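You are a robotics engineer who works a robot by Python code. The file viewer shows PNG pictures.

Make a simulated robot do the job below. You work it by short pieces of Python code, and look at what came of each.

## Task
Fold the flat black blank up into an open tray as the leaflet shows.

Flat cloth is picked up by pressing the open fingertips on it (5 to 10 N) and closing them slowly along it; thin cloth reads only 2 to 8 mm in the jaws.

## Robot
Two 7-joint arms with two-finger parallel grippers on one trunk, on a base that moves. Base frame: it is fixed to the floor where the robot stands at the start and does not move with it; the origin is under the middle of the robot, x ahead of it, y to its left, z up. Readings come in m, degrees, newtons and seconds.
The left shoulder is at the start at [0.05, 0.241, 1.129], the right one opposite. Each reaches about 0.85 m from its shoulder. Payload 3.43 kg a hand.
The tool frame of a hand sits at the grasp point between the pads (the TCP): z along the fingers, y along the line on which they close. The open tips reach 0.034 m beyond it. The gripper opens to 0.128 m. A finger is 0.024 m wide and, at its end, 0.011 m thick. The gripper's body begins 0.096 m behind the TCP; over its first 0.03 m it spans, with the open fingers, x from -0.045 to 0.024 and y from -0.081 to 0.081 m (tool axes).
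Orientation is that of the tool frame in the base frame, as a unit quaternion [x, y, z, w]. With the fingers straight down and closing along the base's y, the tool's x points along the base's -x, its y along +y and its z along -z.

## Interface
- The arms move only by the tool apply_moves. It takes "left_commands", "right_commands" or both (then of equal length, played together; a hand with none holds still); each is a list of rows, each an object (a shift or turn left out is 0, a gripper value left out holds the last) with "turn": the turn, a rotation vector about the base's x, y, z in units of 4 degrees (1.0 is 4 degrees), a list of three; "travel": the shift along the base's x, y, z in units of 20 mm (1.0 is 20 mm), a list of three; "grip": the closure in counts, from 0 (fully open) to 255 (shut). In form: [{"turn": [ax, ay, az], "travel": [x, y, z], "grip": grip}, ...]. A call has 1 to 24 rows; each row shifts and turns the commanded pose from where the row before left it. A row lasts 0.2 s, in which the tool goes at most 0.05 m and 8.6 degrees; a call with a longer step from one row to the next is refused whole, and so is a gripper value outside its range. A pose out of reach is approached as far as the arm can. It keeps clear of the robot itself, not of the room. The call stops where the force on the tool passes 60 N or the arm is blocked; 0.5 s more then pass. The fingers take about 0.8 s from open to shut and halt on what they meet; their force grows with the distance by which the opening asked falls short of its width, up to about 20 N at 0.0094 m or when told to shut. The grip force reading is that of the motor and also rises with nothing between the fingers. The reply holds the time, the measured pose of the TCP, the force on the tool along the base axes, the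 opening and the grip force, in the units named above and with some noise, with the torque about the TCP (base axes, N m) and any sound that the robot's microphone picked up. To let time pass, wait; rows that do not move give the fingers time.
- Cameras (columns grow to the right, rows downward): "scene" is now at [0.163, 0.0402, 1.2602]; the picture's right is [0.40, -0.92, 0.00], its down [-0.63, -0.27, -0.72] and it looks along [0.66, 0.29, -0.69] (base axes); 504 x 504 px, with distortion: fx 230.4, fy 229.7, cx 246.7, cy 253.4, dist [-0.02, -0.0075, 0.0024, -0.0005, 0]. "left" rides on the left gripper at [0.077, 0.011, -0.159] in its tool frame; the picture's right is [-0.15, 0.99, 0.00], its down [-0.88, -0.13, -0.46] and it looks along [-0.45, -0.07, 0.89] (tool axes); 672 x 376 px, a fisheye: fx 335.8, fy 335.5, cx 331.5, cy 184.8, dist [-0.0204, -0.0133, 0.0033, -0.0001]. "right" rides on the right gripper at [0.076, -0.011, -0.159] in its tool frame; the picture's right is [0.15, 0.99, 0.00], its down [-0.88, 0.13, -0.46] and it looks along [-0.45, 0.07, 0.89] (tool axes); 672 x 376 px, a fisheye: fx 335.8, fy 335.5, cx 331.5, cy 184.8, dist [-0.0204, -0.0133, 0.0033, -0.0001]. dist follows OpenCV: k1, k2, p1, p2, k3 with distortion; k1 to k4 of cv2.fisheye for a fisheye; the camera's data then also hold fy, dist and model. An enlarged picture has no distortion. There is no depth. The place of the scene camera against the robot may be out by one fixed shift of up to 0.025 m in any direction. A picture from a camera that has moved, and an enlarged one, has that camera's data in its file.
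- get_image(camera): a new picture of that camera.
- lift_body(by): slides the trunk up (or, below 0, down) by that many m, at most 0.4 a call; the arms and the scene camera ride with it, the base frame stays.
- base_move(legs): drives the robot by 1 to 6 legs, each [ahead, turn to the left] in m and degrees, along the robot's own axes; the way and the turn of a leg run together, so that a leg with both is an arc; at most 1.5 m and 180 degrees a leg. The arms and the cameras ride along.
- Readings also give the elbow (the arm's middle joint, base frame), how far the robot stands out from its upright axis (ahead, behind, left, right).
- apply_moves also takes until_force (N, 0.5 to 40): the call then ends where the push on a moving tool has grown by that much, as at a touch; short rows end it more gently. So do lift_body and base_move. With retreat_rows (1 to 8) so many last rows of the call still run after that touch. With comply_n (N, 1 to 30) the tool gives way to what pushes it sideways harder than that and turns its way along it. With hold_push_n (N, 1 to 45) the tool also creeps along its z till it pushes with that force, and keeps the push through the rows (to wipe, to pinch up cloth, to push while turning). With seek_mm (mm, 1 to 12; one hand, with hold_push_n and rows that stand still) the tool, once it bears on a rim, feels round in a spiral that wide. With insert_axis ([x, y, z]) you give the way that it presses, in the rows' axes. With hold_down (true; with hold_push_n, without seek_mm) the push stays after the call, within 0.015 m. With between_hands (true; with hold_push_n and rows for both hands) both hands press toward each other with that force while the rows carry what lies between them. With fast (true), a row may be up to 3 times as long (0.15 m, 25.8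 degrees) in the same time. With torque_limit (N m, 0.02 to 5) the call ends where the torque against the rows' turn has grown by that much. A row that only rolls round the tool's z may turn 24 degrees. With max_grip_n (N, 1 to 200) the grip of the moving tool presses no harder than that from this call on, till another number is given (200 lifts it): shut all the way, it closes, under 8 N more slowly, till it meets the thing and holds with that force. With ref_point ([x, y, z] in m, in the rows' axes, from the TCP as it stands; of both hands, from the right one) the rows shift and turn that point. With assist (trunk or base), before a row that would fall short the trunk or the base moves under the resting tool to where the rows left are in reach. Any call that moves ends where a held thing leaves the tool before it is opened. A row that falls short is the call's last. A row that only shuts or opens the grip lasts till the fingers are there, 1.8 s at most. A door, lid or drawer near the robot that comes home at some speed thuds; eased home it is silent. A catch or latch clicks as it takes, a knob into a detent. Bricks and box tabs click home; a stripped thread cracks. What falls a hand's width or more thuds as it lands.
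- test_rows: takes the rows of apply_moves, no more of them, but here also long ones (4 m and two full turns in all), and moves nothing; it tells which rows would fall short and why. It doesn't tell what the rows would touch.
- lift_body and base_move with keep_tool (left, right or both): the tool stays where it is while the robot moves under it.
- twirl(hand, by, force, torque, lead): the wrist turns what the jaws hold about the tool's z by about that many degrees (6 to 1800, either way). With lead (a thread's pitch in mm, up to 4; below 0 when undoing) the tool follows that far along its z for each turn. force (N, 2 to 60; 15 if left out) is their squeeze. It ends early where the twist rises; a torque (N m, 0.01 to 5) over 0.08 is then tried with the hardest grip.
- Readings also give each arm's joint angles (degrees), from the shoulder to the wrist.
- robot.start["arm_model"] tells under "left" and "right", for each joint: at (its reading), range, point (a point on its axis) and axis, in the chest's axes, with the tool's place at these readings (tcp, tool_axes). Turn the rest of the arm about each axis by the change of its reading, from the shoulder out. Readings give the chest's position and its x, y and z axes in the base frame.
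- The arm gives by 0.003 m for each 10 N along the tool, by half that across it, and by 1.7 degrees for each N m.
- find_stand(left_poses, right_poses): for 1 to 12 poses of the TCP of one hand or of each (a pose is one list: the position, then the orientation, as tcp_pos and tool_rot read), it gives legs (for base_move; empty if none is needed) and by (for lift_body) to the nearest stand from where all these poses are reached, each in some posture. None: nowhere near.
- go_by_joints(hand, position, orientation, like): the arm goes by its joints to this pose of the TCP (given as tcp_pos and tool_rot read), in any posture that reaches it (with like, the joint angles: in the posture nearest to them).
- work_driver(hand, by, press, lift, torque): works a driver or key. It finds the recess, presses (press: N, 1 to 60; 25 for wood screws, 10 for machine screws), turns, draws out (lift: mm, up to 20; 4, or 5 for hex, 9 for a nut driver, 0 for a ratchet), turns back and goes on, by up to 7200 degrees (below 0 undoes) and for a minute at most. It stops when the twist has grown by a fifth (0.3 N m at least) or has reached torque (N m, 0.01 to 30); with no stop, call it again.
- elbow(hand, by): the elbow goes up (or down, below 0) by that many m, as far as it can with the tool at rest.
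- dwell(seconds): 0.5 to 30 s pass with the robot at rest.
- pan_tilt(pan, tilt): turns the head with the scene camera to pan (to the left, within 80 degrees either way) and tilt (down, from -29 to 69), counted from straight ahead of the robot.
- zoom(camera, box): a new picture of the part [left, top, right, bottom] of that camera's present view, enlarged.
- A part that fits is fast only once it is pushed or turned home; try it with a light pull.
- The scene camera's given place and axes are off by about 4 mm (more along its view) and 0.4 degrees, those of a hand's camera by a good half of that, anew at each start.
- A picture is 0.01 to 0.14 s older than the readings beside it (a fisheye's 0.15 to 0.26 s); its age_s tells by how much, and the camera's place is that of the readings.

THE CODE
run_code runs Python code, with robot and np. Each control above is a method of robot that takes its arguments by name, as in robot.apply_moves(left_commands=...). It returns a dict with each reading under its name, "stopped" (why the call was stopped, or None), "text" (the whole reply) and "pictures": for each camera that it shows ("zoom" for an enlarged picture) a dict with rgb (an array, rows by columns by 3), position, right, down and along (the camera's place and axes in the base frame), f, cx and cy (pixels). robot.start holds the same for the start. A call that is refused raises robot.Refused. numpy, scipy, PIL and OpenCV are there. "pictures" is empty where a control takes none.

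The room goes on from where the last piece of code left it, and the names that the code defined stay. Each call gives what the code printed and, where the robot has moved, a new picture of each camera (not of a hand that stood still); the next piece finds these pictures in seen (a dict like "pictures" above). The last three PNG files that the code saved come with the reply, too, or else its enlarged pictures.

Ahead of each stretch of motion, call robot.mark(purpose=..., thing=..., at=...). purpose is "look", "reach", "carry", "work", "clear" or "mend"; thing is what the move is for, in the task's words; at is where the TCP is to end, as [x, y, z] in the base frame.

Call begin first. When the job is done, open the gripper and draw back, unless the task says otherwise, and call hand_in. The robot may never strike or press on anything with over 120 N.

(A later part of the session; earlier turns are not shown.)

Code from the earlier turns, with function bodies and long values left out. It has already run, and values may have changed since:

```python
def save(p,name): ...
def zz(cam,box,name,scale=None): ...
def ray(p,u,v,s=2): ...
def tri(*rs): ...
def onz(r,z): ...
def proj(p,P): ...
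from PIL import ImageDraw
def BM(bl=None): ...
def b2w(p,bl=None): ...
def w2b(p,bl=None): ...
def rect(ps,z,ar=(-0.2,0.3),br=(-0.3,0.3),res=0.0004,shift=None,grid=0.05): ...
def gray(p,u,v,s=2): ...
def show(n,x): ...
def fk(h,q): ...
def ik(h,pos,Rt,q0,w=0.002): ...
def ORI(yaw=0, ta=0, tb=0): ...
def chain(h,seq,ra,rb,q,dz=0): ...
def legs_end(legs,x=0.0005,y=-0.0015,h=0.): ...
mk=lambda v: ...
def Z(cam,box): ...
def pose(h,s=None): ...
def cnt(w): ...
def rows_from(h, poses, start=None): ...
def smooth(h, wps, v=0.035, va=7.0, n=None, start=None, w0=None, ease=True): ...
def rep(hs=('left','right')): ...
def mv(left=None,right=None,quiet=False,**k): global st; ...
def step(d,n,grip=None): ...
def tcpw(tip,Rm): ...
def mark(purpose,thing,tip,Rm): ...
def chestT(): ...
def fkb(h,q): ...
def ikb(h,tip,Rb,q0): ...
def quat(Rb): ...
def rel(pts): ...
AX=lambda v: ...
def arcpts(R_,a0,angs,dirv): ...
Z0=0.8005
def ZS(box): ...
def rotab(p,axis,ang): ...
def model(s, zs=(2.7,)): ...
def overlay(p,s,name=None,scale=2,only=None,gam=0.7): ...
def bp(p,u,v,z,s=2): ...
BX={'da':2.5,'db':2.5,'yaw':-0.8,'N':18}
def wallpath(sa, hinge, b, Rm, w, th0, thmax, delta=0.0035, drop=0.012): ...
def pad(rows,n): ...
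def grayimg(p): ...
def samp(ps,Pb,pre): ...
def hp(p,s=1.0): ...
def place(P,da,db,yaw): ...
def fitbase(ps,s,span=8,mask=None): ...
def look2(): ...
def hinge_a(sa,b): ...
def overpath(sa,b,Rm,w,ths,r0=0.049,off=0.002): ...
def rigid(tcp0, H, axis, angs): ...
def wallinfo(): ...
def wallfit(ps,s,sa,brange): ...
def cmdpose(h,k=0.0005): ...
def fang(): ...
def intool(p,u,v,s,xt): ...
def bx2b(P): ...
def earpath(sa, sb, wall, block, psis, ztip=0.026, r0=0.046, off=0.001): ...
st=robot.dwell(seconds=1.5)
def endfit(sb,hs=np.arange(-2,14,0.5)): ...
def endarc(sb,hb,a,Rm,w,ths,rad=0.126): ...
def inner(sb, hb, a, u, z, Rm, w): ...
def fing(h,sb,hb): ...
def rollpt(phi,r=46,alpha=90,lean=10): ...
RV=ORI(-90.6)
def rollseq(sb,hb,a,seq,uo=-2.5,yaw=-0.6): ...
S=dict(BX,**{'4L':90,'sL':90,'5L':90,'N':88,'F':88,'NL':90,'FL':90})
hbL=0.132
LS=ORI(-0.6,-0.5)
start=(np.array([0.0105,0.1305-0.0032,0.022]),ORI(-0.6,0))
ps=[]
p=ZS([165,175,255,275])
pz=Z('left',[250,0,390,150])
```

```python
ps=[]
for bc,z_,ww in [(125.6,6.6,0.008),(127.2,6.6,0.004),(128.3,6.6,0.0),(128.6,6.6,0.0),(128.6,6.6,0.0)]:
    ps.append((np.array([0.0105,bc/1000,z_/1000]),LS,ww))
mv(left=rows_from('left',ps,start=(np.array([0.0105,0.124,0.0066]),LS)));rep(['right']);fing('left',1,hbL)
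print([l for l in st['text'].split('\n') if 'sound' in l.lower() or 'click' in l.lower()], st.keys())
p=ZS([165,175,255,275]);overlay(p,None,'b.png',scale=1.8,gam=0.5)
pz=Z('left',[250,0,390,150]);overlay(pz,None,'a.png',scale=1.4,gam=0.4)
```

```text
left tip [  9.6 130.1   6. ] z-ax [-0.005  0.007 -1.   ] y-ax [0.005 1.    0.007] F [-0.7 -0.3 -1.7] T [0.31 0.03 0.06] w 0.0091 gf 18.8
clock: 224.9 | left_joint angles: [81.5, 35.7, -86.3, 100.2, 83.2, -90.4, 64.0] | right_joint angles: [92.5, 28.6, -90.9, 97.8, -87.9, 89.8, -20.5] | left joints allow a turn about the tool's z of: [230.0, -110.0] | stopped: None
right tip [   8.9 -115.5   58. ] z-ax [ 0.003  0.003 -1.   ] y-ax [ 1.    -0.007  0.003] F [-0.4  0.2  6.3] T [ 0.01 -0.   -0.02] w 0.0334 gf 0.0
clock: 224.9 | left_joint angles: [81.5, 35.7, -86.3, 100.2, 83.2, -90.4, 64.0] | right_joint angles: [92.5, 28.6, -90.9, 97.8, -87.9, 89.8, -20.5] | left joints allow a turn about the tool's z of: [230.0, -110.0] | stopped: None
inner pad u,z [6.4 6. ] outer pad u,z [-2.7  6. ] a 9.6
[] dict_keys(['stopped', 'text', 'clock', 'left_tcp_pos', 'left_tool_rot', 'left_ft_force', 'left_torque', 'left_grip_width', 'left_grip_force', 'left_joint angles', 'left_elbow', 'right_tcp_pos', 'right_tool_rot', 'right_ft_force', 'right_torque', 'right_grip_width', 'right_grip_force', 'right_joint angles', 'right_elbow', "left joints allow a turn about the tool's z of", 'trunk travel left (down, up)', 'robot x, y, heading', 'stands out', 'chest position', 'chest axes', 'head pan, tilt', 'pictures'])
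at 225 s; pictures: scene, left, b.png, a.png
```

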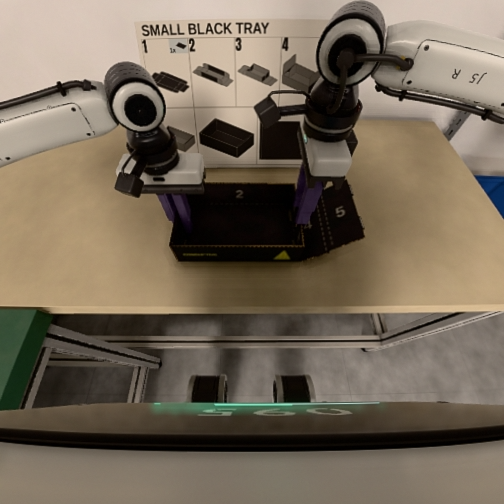

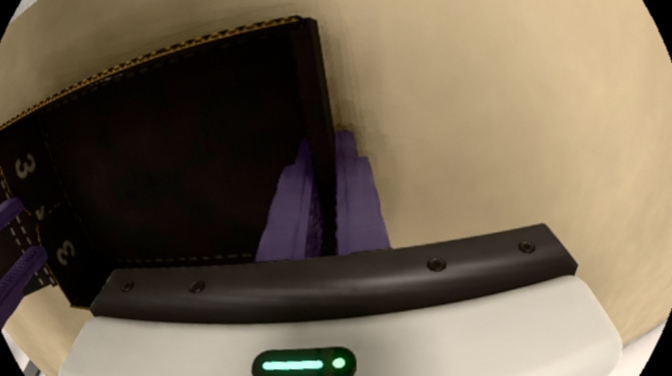

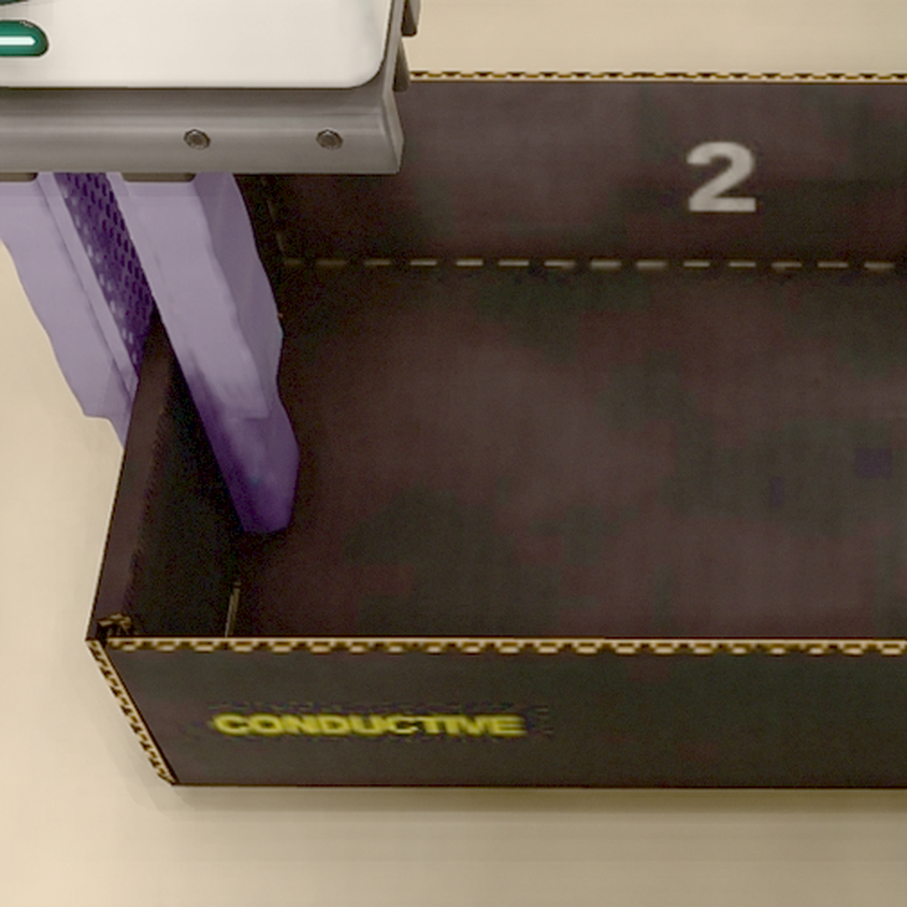

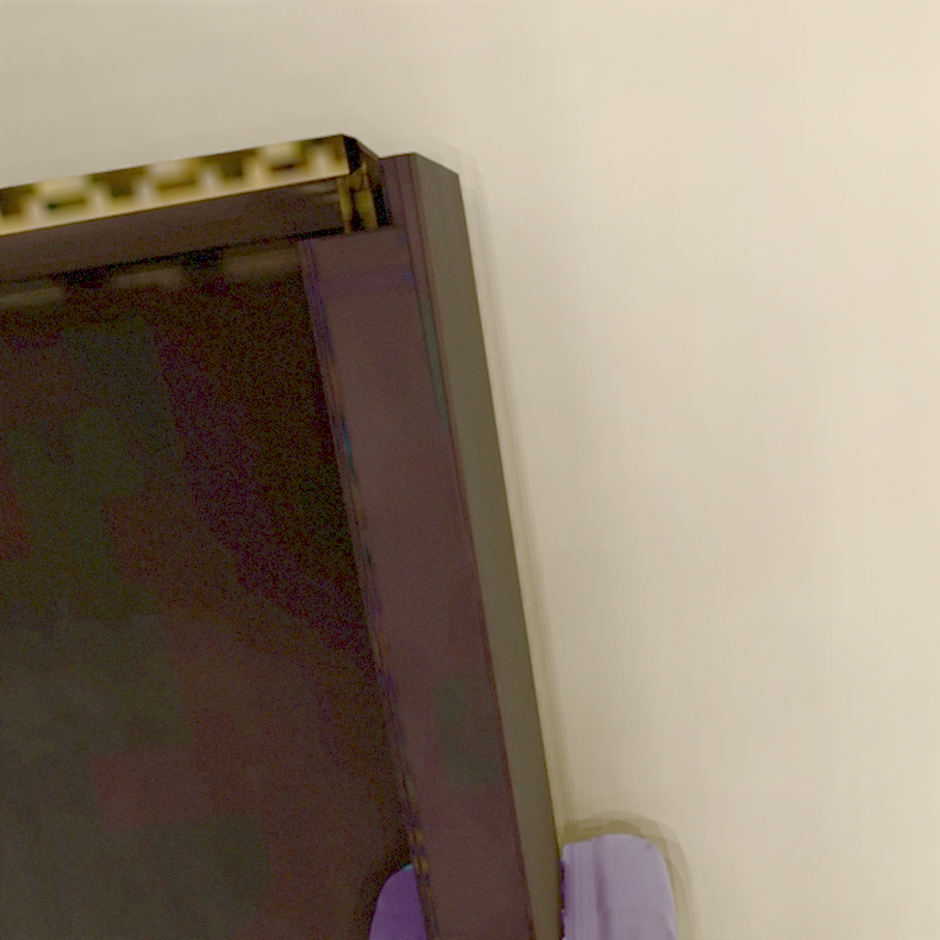

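```python
p=ZS([175,225,205,255]);overlay(p,None,'b.png',scale=1.8,gam=0.45)
pa,pb=look2();S=dict(BX);print(fitbase([pa,pb],S,span=4,mask=lambda P:(P[:,0]>-0.05)&(P[:,1]<0.09)&(P[:,1]>-0.122)),S)
S.update({'4L':90,'sL':90,'5L':90,'N':88,'F':88})
overlay(p,S,'a.png',scale=1.8,gam=0.45,only=['5L','slotL-1','4L'])
```

```text
0.498981058425143 {'da': np.float64(9.9), 'db': np.float64(11.3), 'yaw': np.float64(-0.57), 'N': 90, 'F': 90, 'FL': 88, 'NL': 88, 'NR': 87, 'FR': 87, '4R': 40, 'sR': 1, '5R': 1}
at 225 s; pictures: b.png, a.png
```

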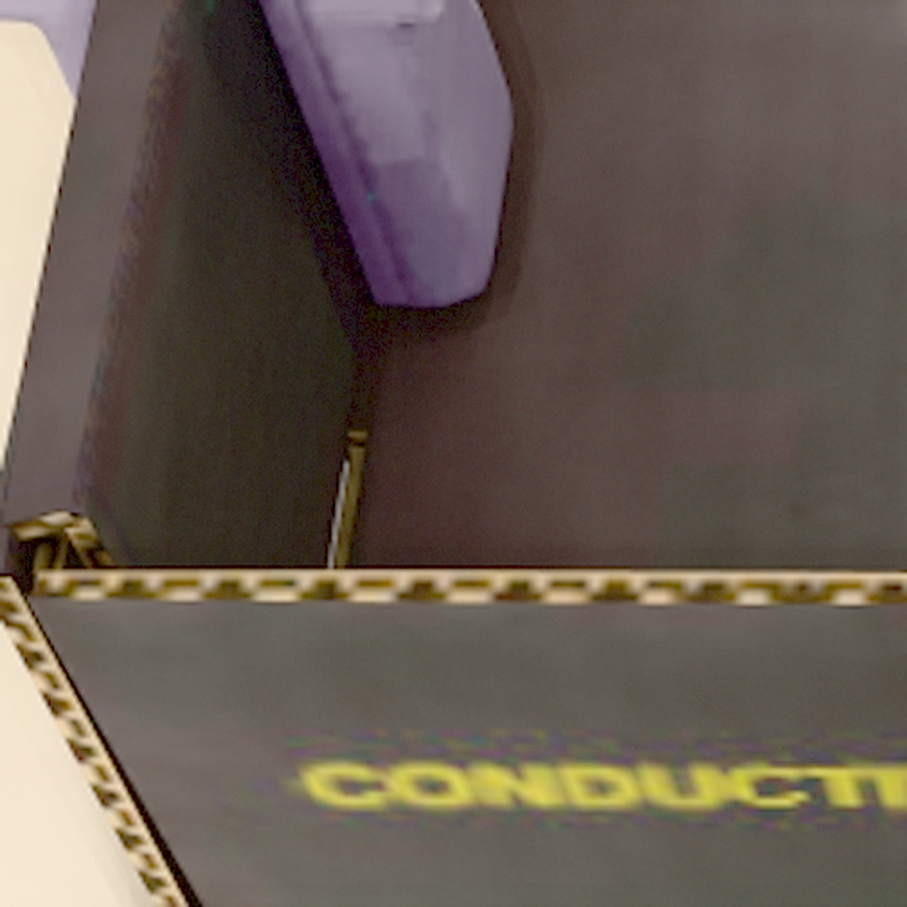

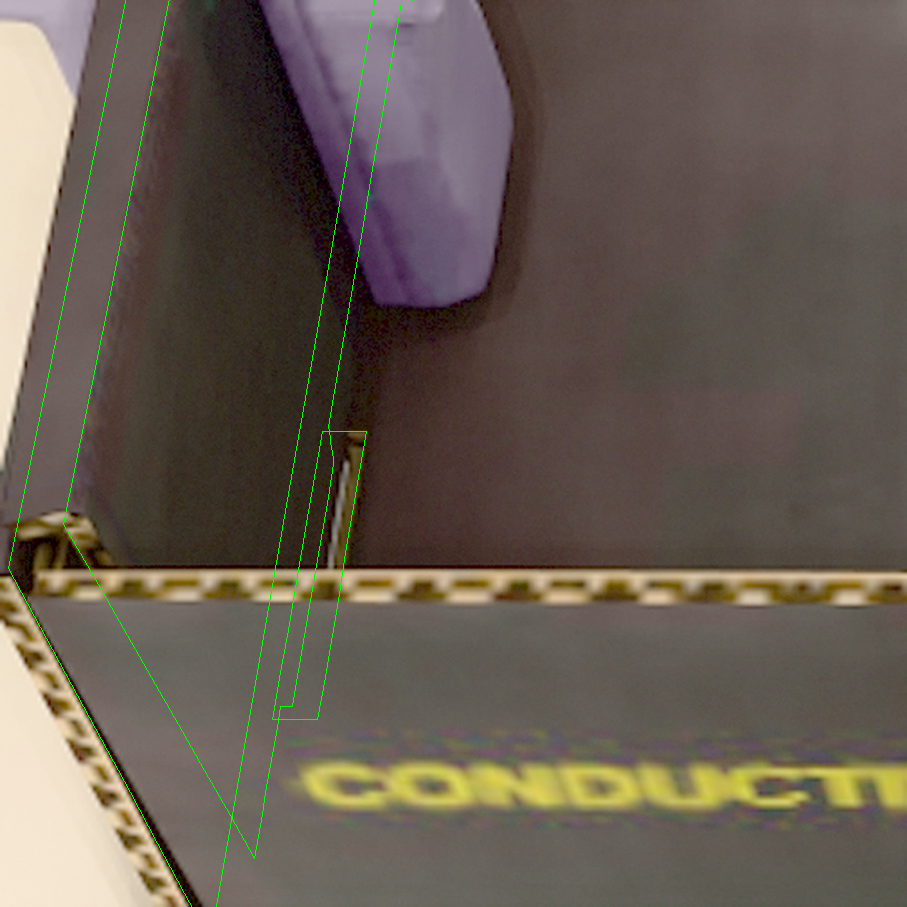

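```python
mv(left=step([0,0,-0.012],6));fing('left',1,hbL)
print([l for l in st['text'].split('\n') if 'sound' in l.lower() or 'click' in l.lower()])
p=ZS([175,225,205,255]);overlay(p,None,'b.png',scale=1.8,gam=0.45)
```

```text
left tip [  9.8 129.7   2.9] z-ax [-0.002  0.    -1.   ] y-ax [0.007 1.    0.   ] F [-2.8  4.4 16.3] T [ 0.16  0.12 -0.02] w 0.0092 gf 18.7
clock: 226.3 | left_joint angles: [80.9, 35.8, -86.2, 99.8, 82.8, -89.9, 63.5] | right_joint angles: [92.4, 28.6, -91.0, 97.8, -88.1, 89.6, -20.6] | left joints allow a turn about the tool's z of: [230.0, -110.0] | stopped: None
inner pad u,z [6.9 2.9] outer pad u,z [-2.3  2.9] a 9.8
[]
at 226 s; pictures: scene, left, b.png
```

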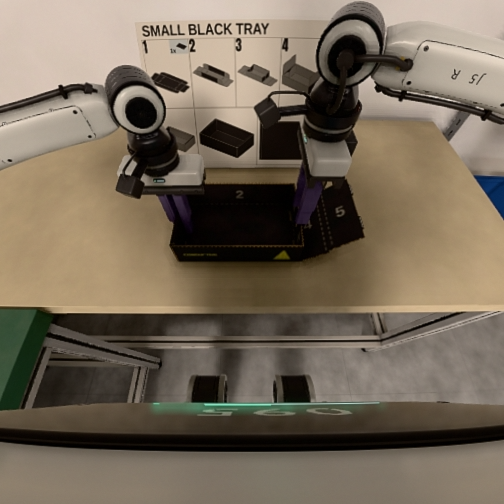

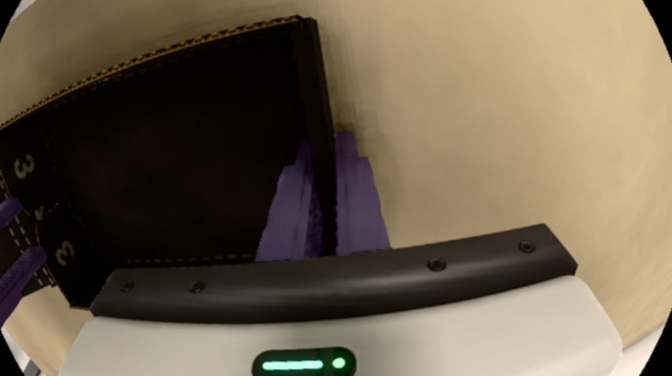

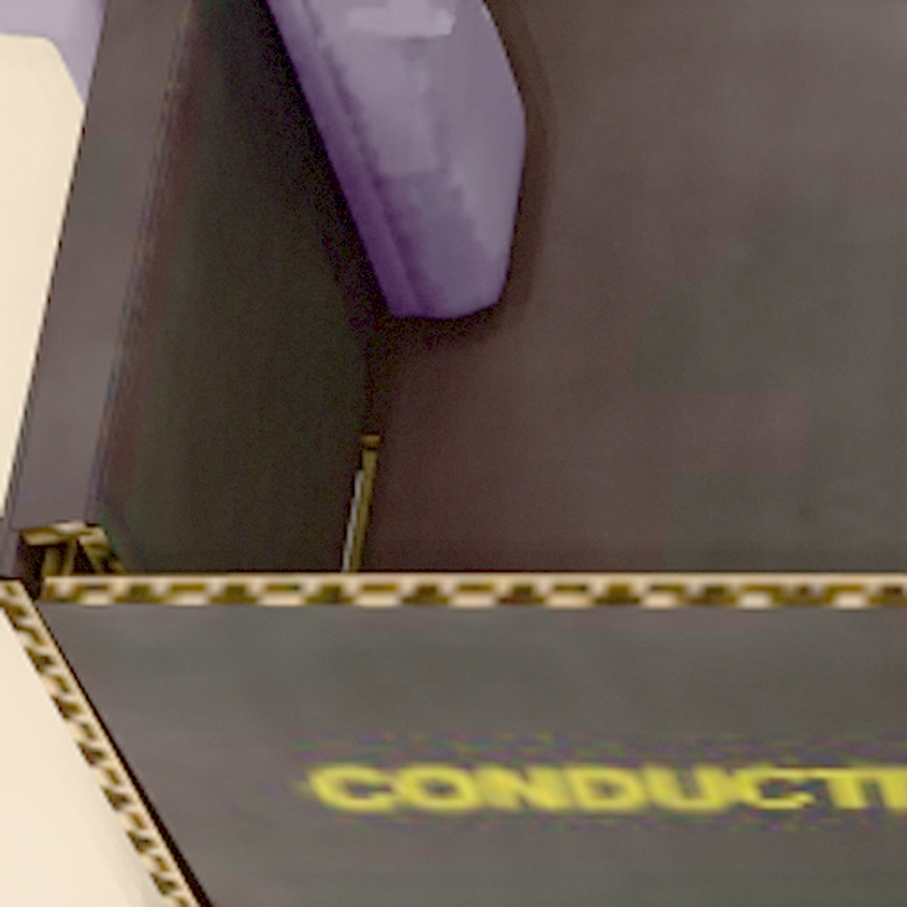

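```python
mv(left=step([0,0.002,-0.007],4));fing('left',1,hbL)
print([l for l in st['text'].split('\n') if 'sound' in l.lower() or 'click' in l.lower()])
p=ZS([175,225,205,255]);overlay(p,None,'b.png',scale=1.8,gam=0.45)
```

```text
left tip [  9.7 129.7   2.6] z-ax [-0.004 -0.004 -1.   ] y-ax [ 0.009  1.    -0.004] F [-5.8  3.4 30.3] T [0.14 0.32 0.  ] w 0.0091 gf 18.5
clock: 227.3 | left_joint angles: [80.7, 35.9, -86.1, 99.7, 82.8, -89.7, 63.2] | right_joint angles: [92.4, 28.6, -91.0, 97.7, -88.1, 89.6, -20.6] | left joints allow a turn about the tool's z of: [230.0, -110.0] | heard: click, click | stopped: None
inner pad u,z [6.9 2.6] outer pad u,z [-2.2  2.6] a 9.7
['heard: click, click']
at 227 s; pictures: scene, b.png
```

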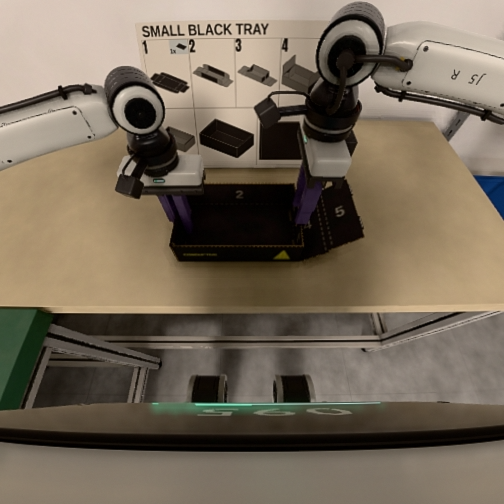

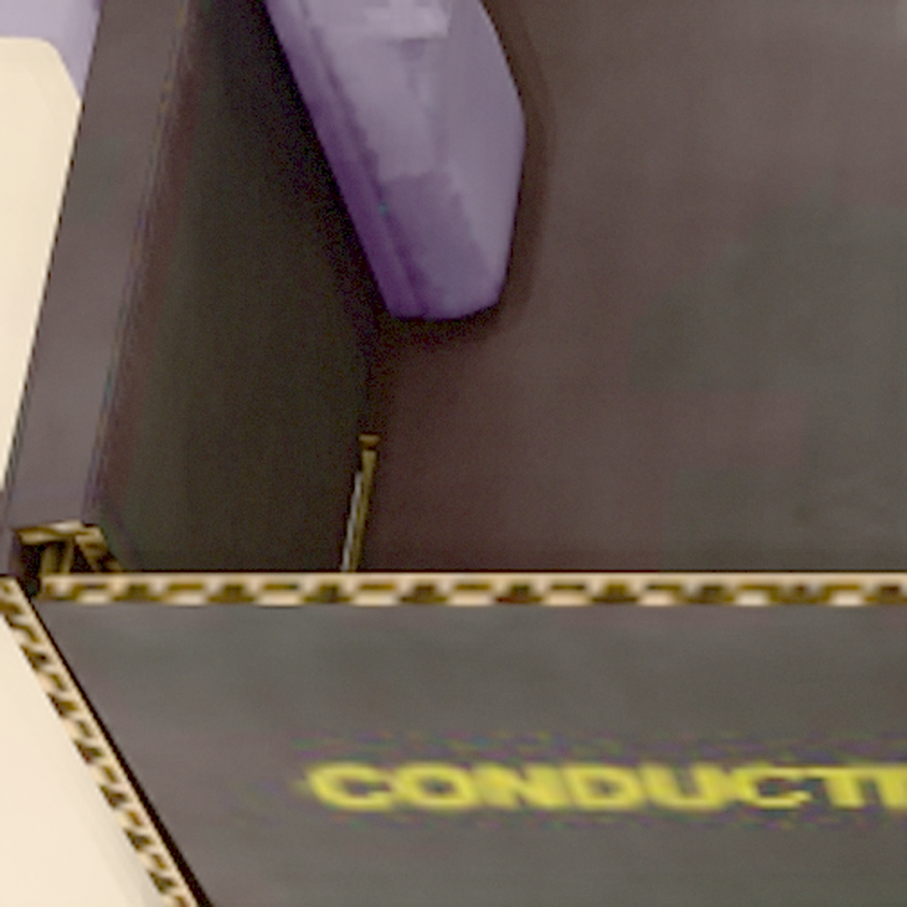

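```python
hbR=-0.1147;aR=0.0075
RT=ORI(-0.6,10)
goal=inner(-1,hbR,aR,-121,96,RT,0.06)
start=cmdpose('right')
wps=[(np.array([0.0087,-0.117,0.082]),RV,0.034),(np.array([0.008,-0.146,0.107]),ORI(-64,2),0.042),(np.array([0.008,-0.205,0.110]),ORI(-26,6),0.052),(goal,RT,0.06)]
ps=smooth('right',wps,v=0.03,va=7.5,start=start)
rows=rows_from('right',ps,start=start);print(len(rows))
r_=robot.test_rows(right_commands=rows)['text'];print(r_)
for t,Rm,ww in ps: print(np.round(t*1000),round(np.degrees(np.arctan2(-Rm[0,1],Rm[1,1]))),round(ww,3))
if r_.startswith('every'):
    mark('reach','right inner wall, from outside',goal,RT)
    mv(right=rows);fing('right',-1,hbR);rep(['left'])
    pa,pb=look2();S=dict(BX);print(fitbase([pa,pb],S,span=4,mask=lambda P:(P[:,0]>-0.05)&(P[:,1]<0.09)&(P[:,1]>-0.122)),S)
    S.update({'4L':90,'sL':90,'5L':90,'N':86,'F':86})
    overlay(pb,S,'b.png',scale=1.8,gam=0.5)
    pr=robot.get_image(camera='right')['pictures']['right'];overlay(pr,S,'a.png',scale=1.5,gam=0.5)
```

```text
17
every row is in reach
[   8. -116.   75.] -91 0.034
[   9. -118.   86.] -90 0.034
[   9. -122.   93.] -87 0.036
[   8. -128.  100.] -81 0.037
[   8. -136.  104.] -73 0.04
[   8. -145.  107.] -65 0.042
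[   8. -153.  108.] -59 0.043
[   8. -162.  109.] -52 0.045
[   8. -172.  109.] -45 0.047
[   8. -183.  110.] -39 0.049
[   8. -194.  110.] -32 0.05
[   8. -205.  110.] -26 0.052
[   8. -217.  108.] -20 0.054
[   8. -230.  105.] -14 0.056
[   8. -243.  100.] -9 0.057
[   7. -255.   95.] -5 0.059
[   7. -265.   91.] -1 0.06
right tip [   7.  -263.6   90.4] z-ax [-0.001  0.164 -0.986] y-ax [0.006 0.986 0.164] F [-0.3 -0.9  0.1] T [ 0.02 -0.02  0.02] w 0.0602 gf 0.0
clock: 232.6 | left_joint angles: [80.6, 36.0, -86.1, 99.7, 82.7, -89.6, 63.2] | right_joint angles: [88.4, 56.8, -80.9, 102.3, -82.4, 91.1, -133.8] | right joints allow a turn about the tool's z of: [300.0, -30.0] | stopped: None
inner pad u,z [-119.2   95.3] outer pad u,z [-178.6   85.4] a 7.0
left tip [  9.9 129.5   2.5] z-ax [-0.004 -0.004 -1.   ] y-ax [ 0.009  1.    -0.004] F [-4.2  3.5 28.5] T [ 0.09  0.34 -0.02] w 0.0091 gf 18.4
clock: 232.6 | left_joint angles: [80.6, 36.0, -86.1, 99.7, 82.7, -89.6, 63.2] | right_joint angles: [88.4, 56.8, -80.9, 102.3, -82.4, 91.1, -133.8] | right joints allow a turn about the tool's z of: [300.0, -30.0] | stopped: None
0.594244583965409 {'da': np.float64(9.4), 'db': np.float64(10.3), 'yaw': np.float64(-0.17), 'N': 90, 'F': 90, 'FL': 88, 'NL': 88, 'NR': 87, 'FR': 87, '4R': 40, 'sR': 1, '5R': 1}
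at 233 s; pictures: scene, right, b.png, a.png
```

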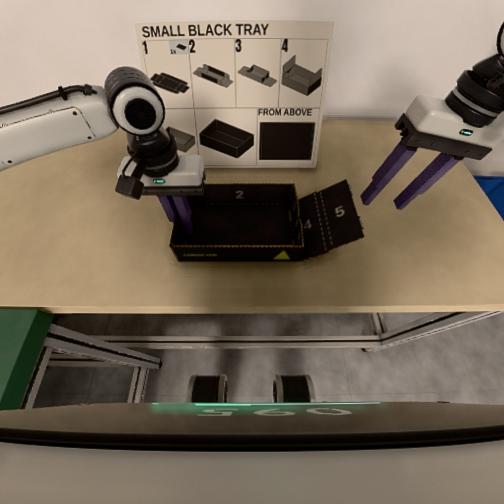

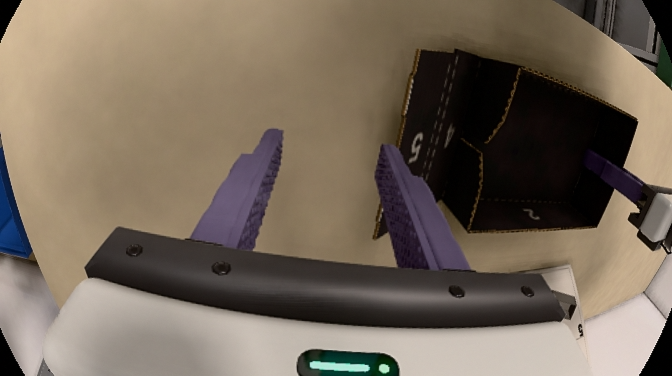

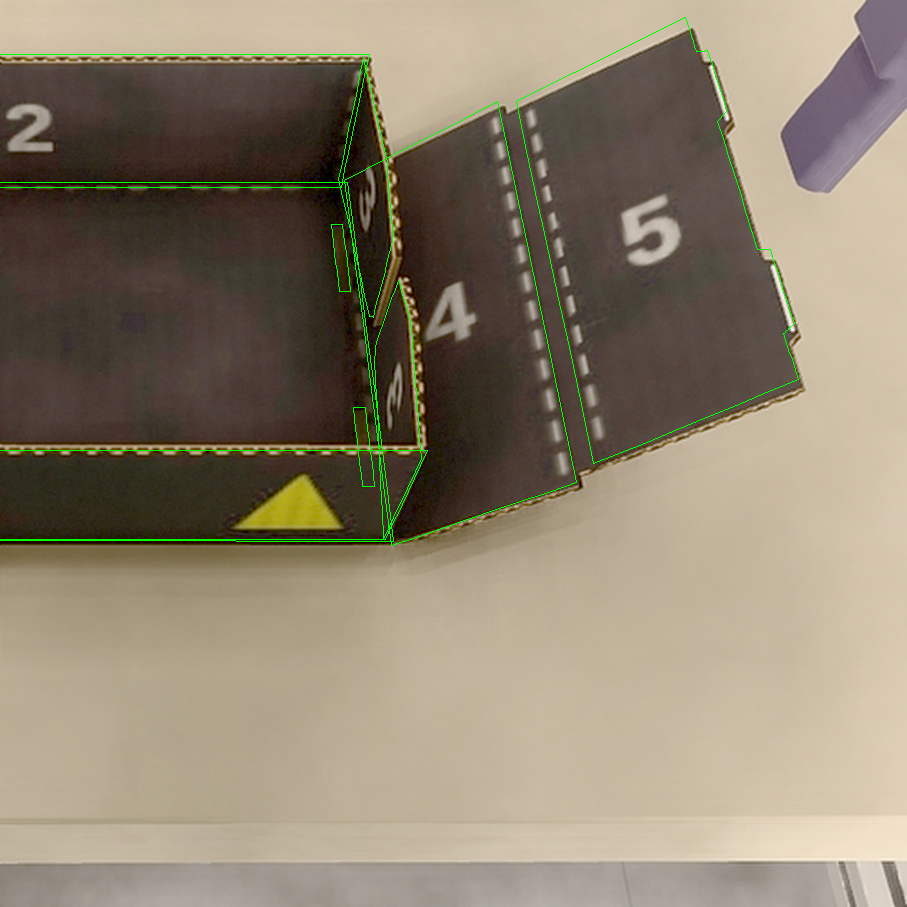

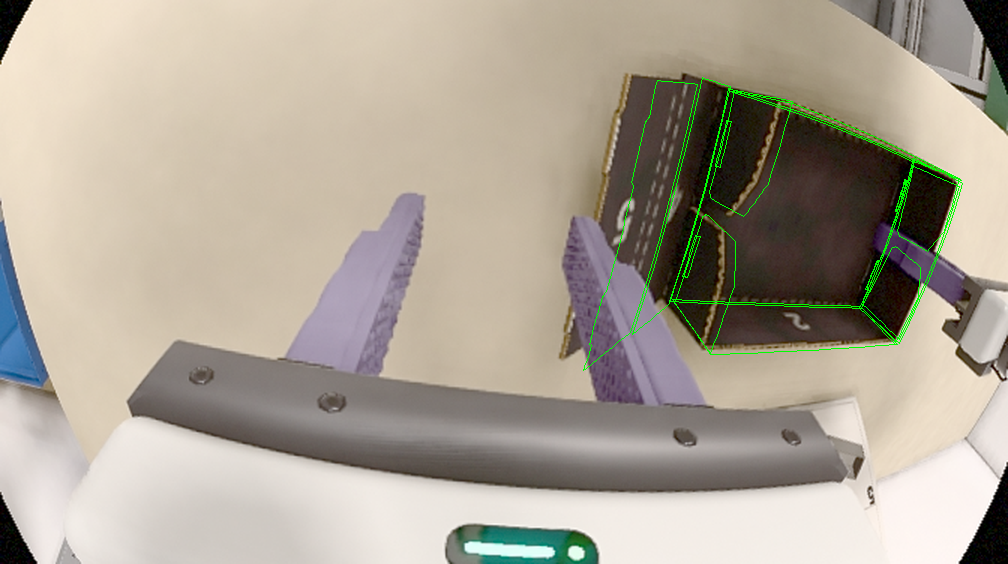

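```python
BX.update(da=9.0,db=10.3,yaw=-0.3,N=87.5,F=88);BX.update({'4L':90,'sL':90,'5L':90,'NL':90,'FL':90,'4R':39,'sR':0.5,'5R':0.5})
pz=Z('right',[380,40,560,250]);overlay(pz,BX,'a.png',scale=1.4,gam=0.5,only=['4R','5R','NR','FR','N','F'])
pb=ZS([235,175,380,320]);overlay(pb,BX,'b.png',scale=1.8,gam=0.5)
print(pz.get('age_s'))
```

```text
0.186
at 233 s; pictures: a.png, b.png
```

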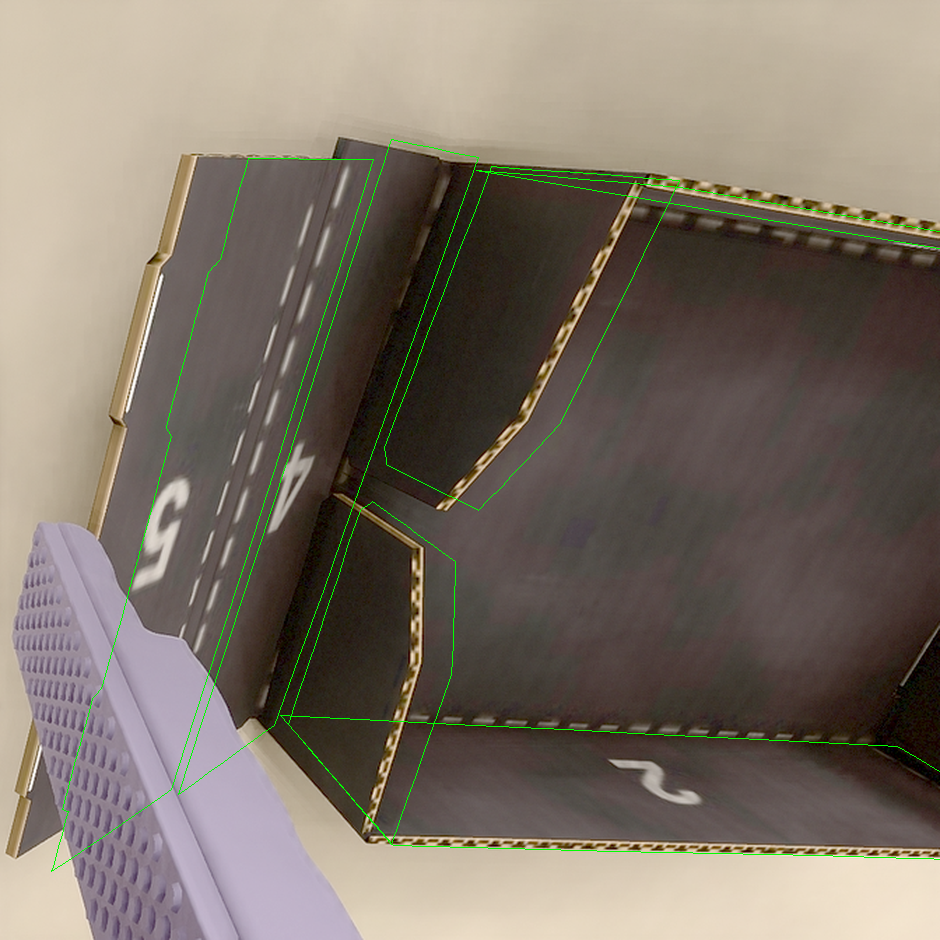

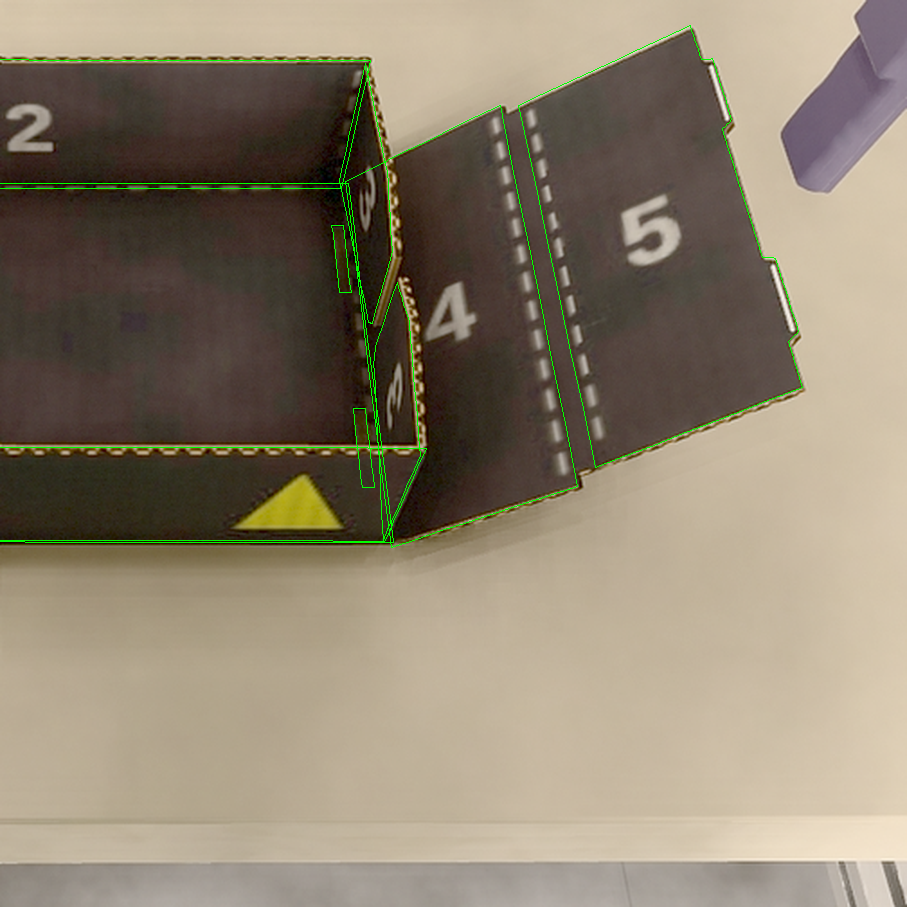

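```python
def fingov(h,p,name,scale=1.8,S=None,only=None):
    im=overlay(p,S,None,scale=scale,gam=0.5,only=only);d=ImageDraw.Draw(im);t,Rm=pose(h);w_=st[h+'_grip_width']
    for s in (1,-1):
        P=np.array([t+Rm@np.array([x,s*(w_/2+y),-z]) for x,y,z in [(-.012,0,.04),(-.012,0,0),(.012,0,0),(.012,0,.04),(.012,0.0105,.04),(.012,0.0105,0),(.012,0,0)]])
        uv=(proj(p,b2w(P+[0,0,Z0]))+0.5)*scale-0.5;d.line([tuple(x) for x in uv],fill=(255,0,0),width=1)
    im.save(name)
p=ZS([340,150,430,240]);fingov('right',p,'a.png',S=BX,only=['5R'])
```

```text
at 233 s; pictures: a.png
```

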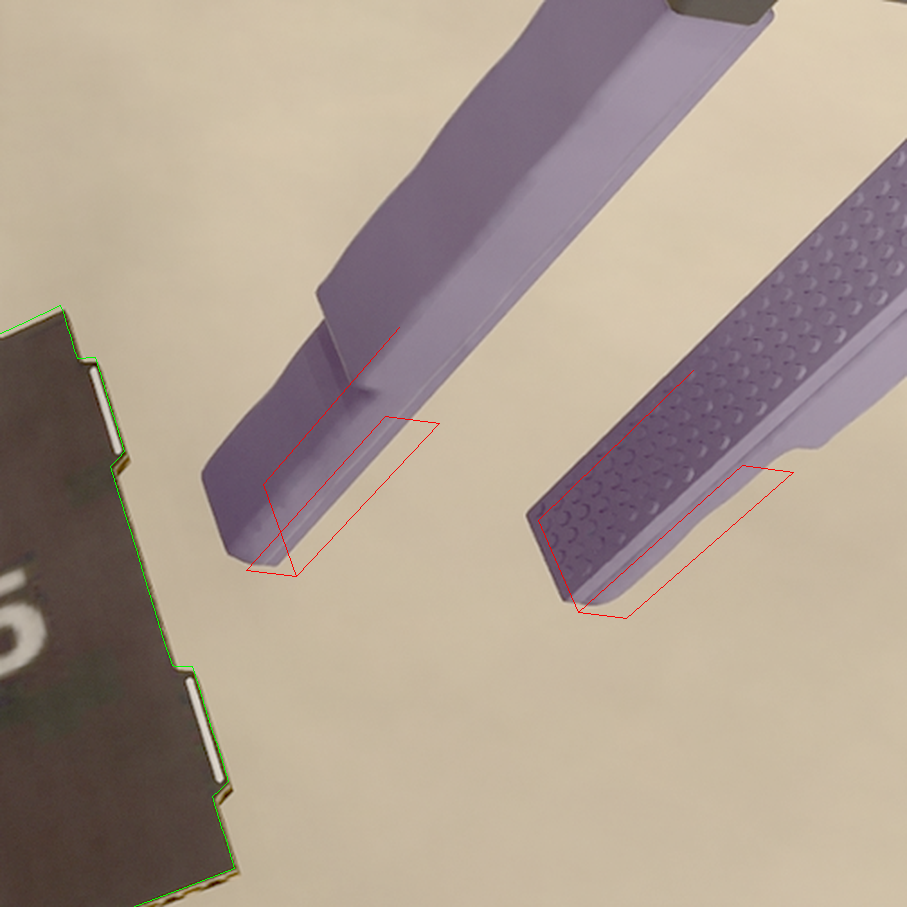

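```python
aR=0.0068
path=[(-117,82),(-112,73),(-104,77),(-89,90),(-72,101.5),(-53,110),(-34,114),(-18,115.5),(-4,115.5)]+[tuple(rollpt(f,r_,al)) for f,r_,al in ((20,49,90),(30,48,90),(39,46.5,90),(48,45,89.5),(57,43,89),(66,41.5,88.5))]
print(np.round(path,1))
ps=[(inner(-1,hbR,aR,u_,z_,RT,0.06),RT,None) for u_,z_ in path]
mark('work','right inner wall',inner(-1,hbR,aR,8,7,ORI(-0.6,0),0.009),ORI(-0.6,0))
mv(right=rows_from('right',ps));fing('right',-1,hbR);rep(['left'])
S=dict(BX,**{'4R':90,'sR':33,'5R':33,'NR':90,'FR':90})
p=ZS([245,160,345,280]);overlay(p,S,'a.png',scale=1.8,only=['4R','5R','N','F','NR','FR'],gam=0.5)
pl=Z('left',[0,100,200,330]);overlay(pl,None,'c.png',scale=1.3,gam=0.5)
```

```text
[[-117.    82. ]
 [-112.    73. ]
 [-104.    77. ]
 [ -89.    90. ]
 [ -72.   101.5]
 [ -53.   110. ]
 [ -34.   114. ]
 [ -18.   115.5]
 [  -4.   115.5]
 [   7.8  113.6]
 [  16.1  110. ]
 [  22.4  105.2]
 [  27.1   99.7]
 [  30.3   93.3]
 [  32.9   87. ]]
right tip [   8.4 -110.5   83.1] z-ax [ 0.007  0.181 -0.983] y-ax [0.014 0.983 0.182] F [0.4 0.2 2.4] T [ 0.13 -0.01 -0.05] w 0.0605 gf 0.8
clock: 236.0 | left_joint angles: [80.6, 36.0, -86.1, 99.7, 82.6, -89.5, 63.1] | right_joint angles: [88.8, 35.5, -83.0, 100.7, -85.6, 86.8, -114.0] | right joints allow a turn about the tool's z of: [290.0, -50.0] | stopped: None
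inner pad u,z [33.9 88.6] outer pad u,z [-25.5  77.6] a 8.4
left tip [ 10.  129.5   2.5] z-ax [-0.004 -0.004 -1.   ] y-ax [ 0.009  1.    -0.004] F [-3.8  0.5 29.1] T [0.18 0.24 0.01] w 0.0091 gf 18.6
clock: 236.0 | left_joint angles: [80.6, 36.0, -86.1, 99.7, 82.6, -89.5, 63.1] | right_joint angles: [88.8, 35.5, -83.0, 100.7, -85.6, 86.8, -114.0] | right joints allow a turn about the tool's z of: [290.0, -50.0] | stopped: None
at 236 s; pictures: scene, right, a.png, c.png
```

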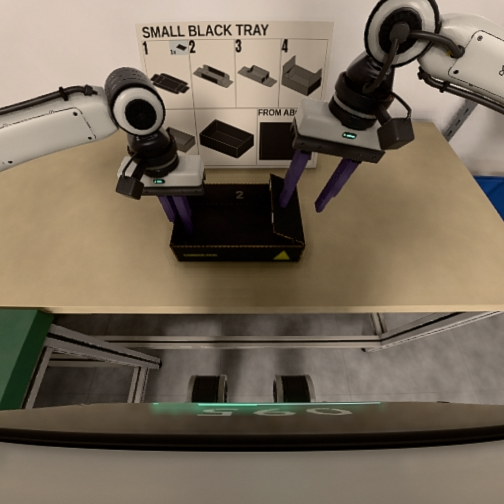

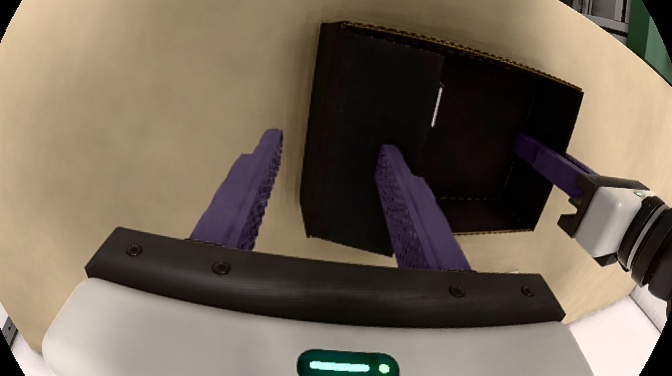

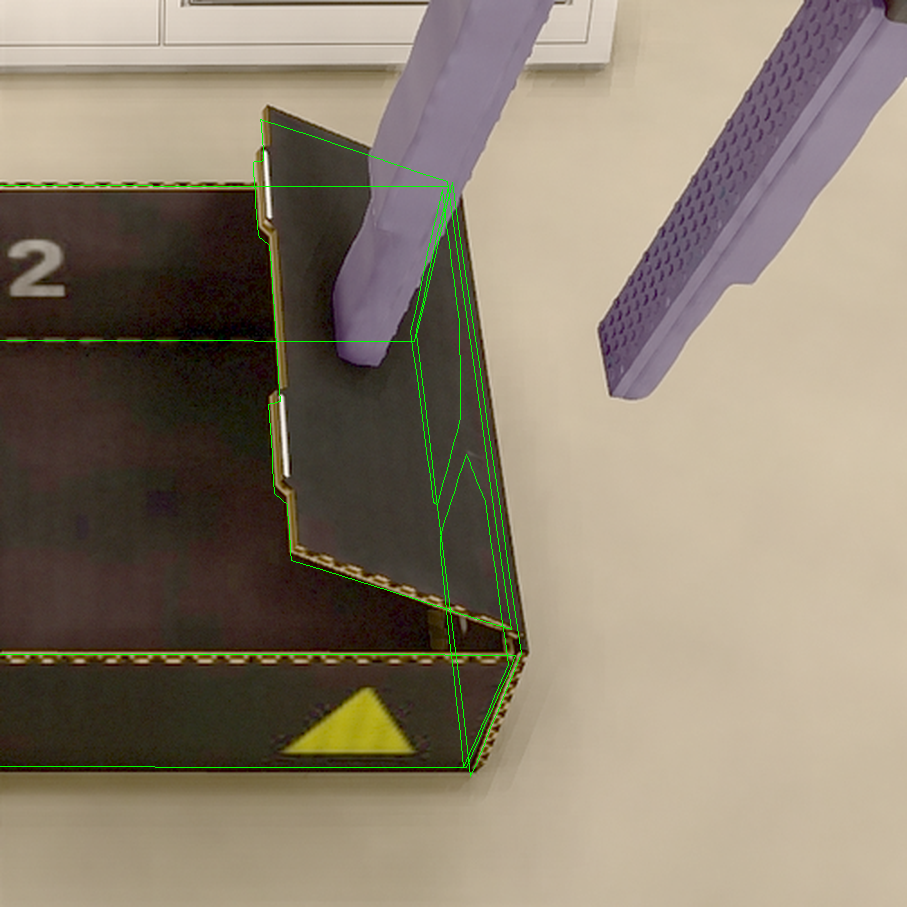

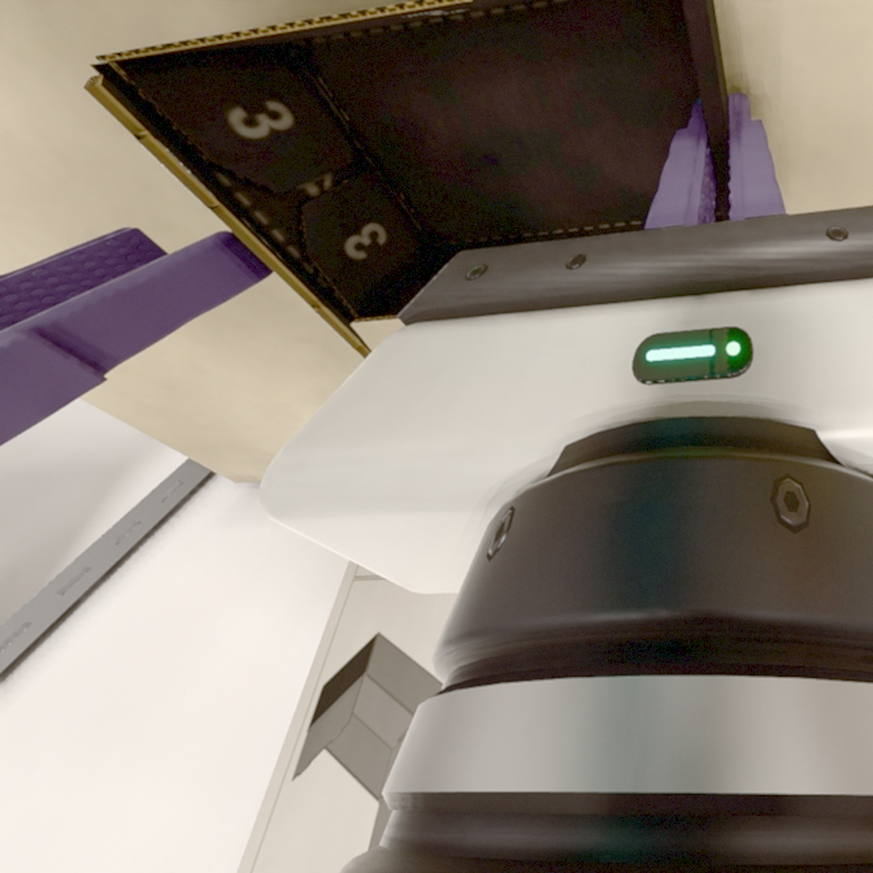

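```python
ps=rollseq(-1,hbR,aR+0.0005,[(76,40.5,10,-21),(86,39.5,10,-16),(96,39.5,10,-10),(105,40.5,10,-5),(114,42.5,9,-3),(122,45,8),(129,48,6.5),(136,51,5),(142,54,3.5),(147,57,2),(151,59.5,1)])
RS=ORI(-0.4,0.5)
for u_,z_ in [(34,10.5),(31,7.5)]:
    ww=(u_+2.5)/1000;ps.append((inner(-1,hbR,aR+0.0005,u_,z_,RS,ww),RS,ww))
mv(right=rows_from('right',ps,start=cmdpose('right')));fing('right',-1,hbR);rep(['left'])
S=dict(BX,**{'4R':90,'sR':80,'5R':75,'NR':90,'FR':90})
p=ZS([245,170,335,275]);overlay(p,S,'a.png',scale=1.8,only=['4R','5R','N','F'],gam=0.5)
pl=Z('left',[0,100,200,330]);overlay(pl,None,'c.png',scale=1.3,gam=0.5)
```

```text
76 37.5 79.9 0.0594
86 43.7 73.5 0.0606
96 44.2 66.2 0.055
105 44.5 59.5 0.0502
114 44.6 52.2 0.0482
122 44.3 45.2 0.0473
129 43.8 38.4 0.0466
136 42.2 31.5 0.0448
142 40.2 25.2 0.0427
147 38.1 19.6 0.0406
151 36.0 15.1 0.0385
right tip [   5.5 -101.4    6. ] z-ax [-0.006  0.001 -1.   ] y-ax [0.009 1.    0.001] F [ 0.4  2.8 -0.9] T [ 0.05  0.   -0.02] w 0.0341 gf 1.1
clock: 239.5 | left_joint angles: [80.3, 36.2, -86.1, 99.8, 82.6, -89.0, 62.9] | right_joint angles: [85.4, 25.9, -92.0, 95.5, -94.0, 86.6, -109.9] | right joints allow a turn about the tool's z of: [280.0, -60.0] | stopped: None
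inner pad u,z [30.4  6. ] outer pad u,z [-3.7  6. ] a 5.5
left tip [ 10.2 129.4   2.4] z-ax [-0.003 -0.014 -1.   ] y-ax [ 0.011  1.    -0.014] F [-5.   1.7 27.3] T [-0.12  0.26 -0.02] w 0.0092 gf 18.8
clock: 239.5 | left_joint angles: [80.3, 36.2, -86.1, 99.8, 82.6, -89.0, 62.9] | right_joint angles: [85.4, 25.9, -92.0, 95.5, -94.0, 86.6, -109.9] | right joints allow a turn about the tool's z of: [280.0, -60.0] | stopped: None
at 240 s; pictures: scene, right, a.png, c.png
```

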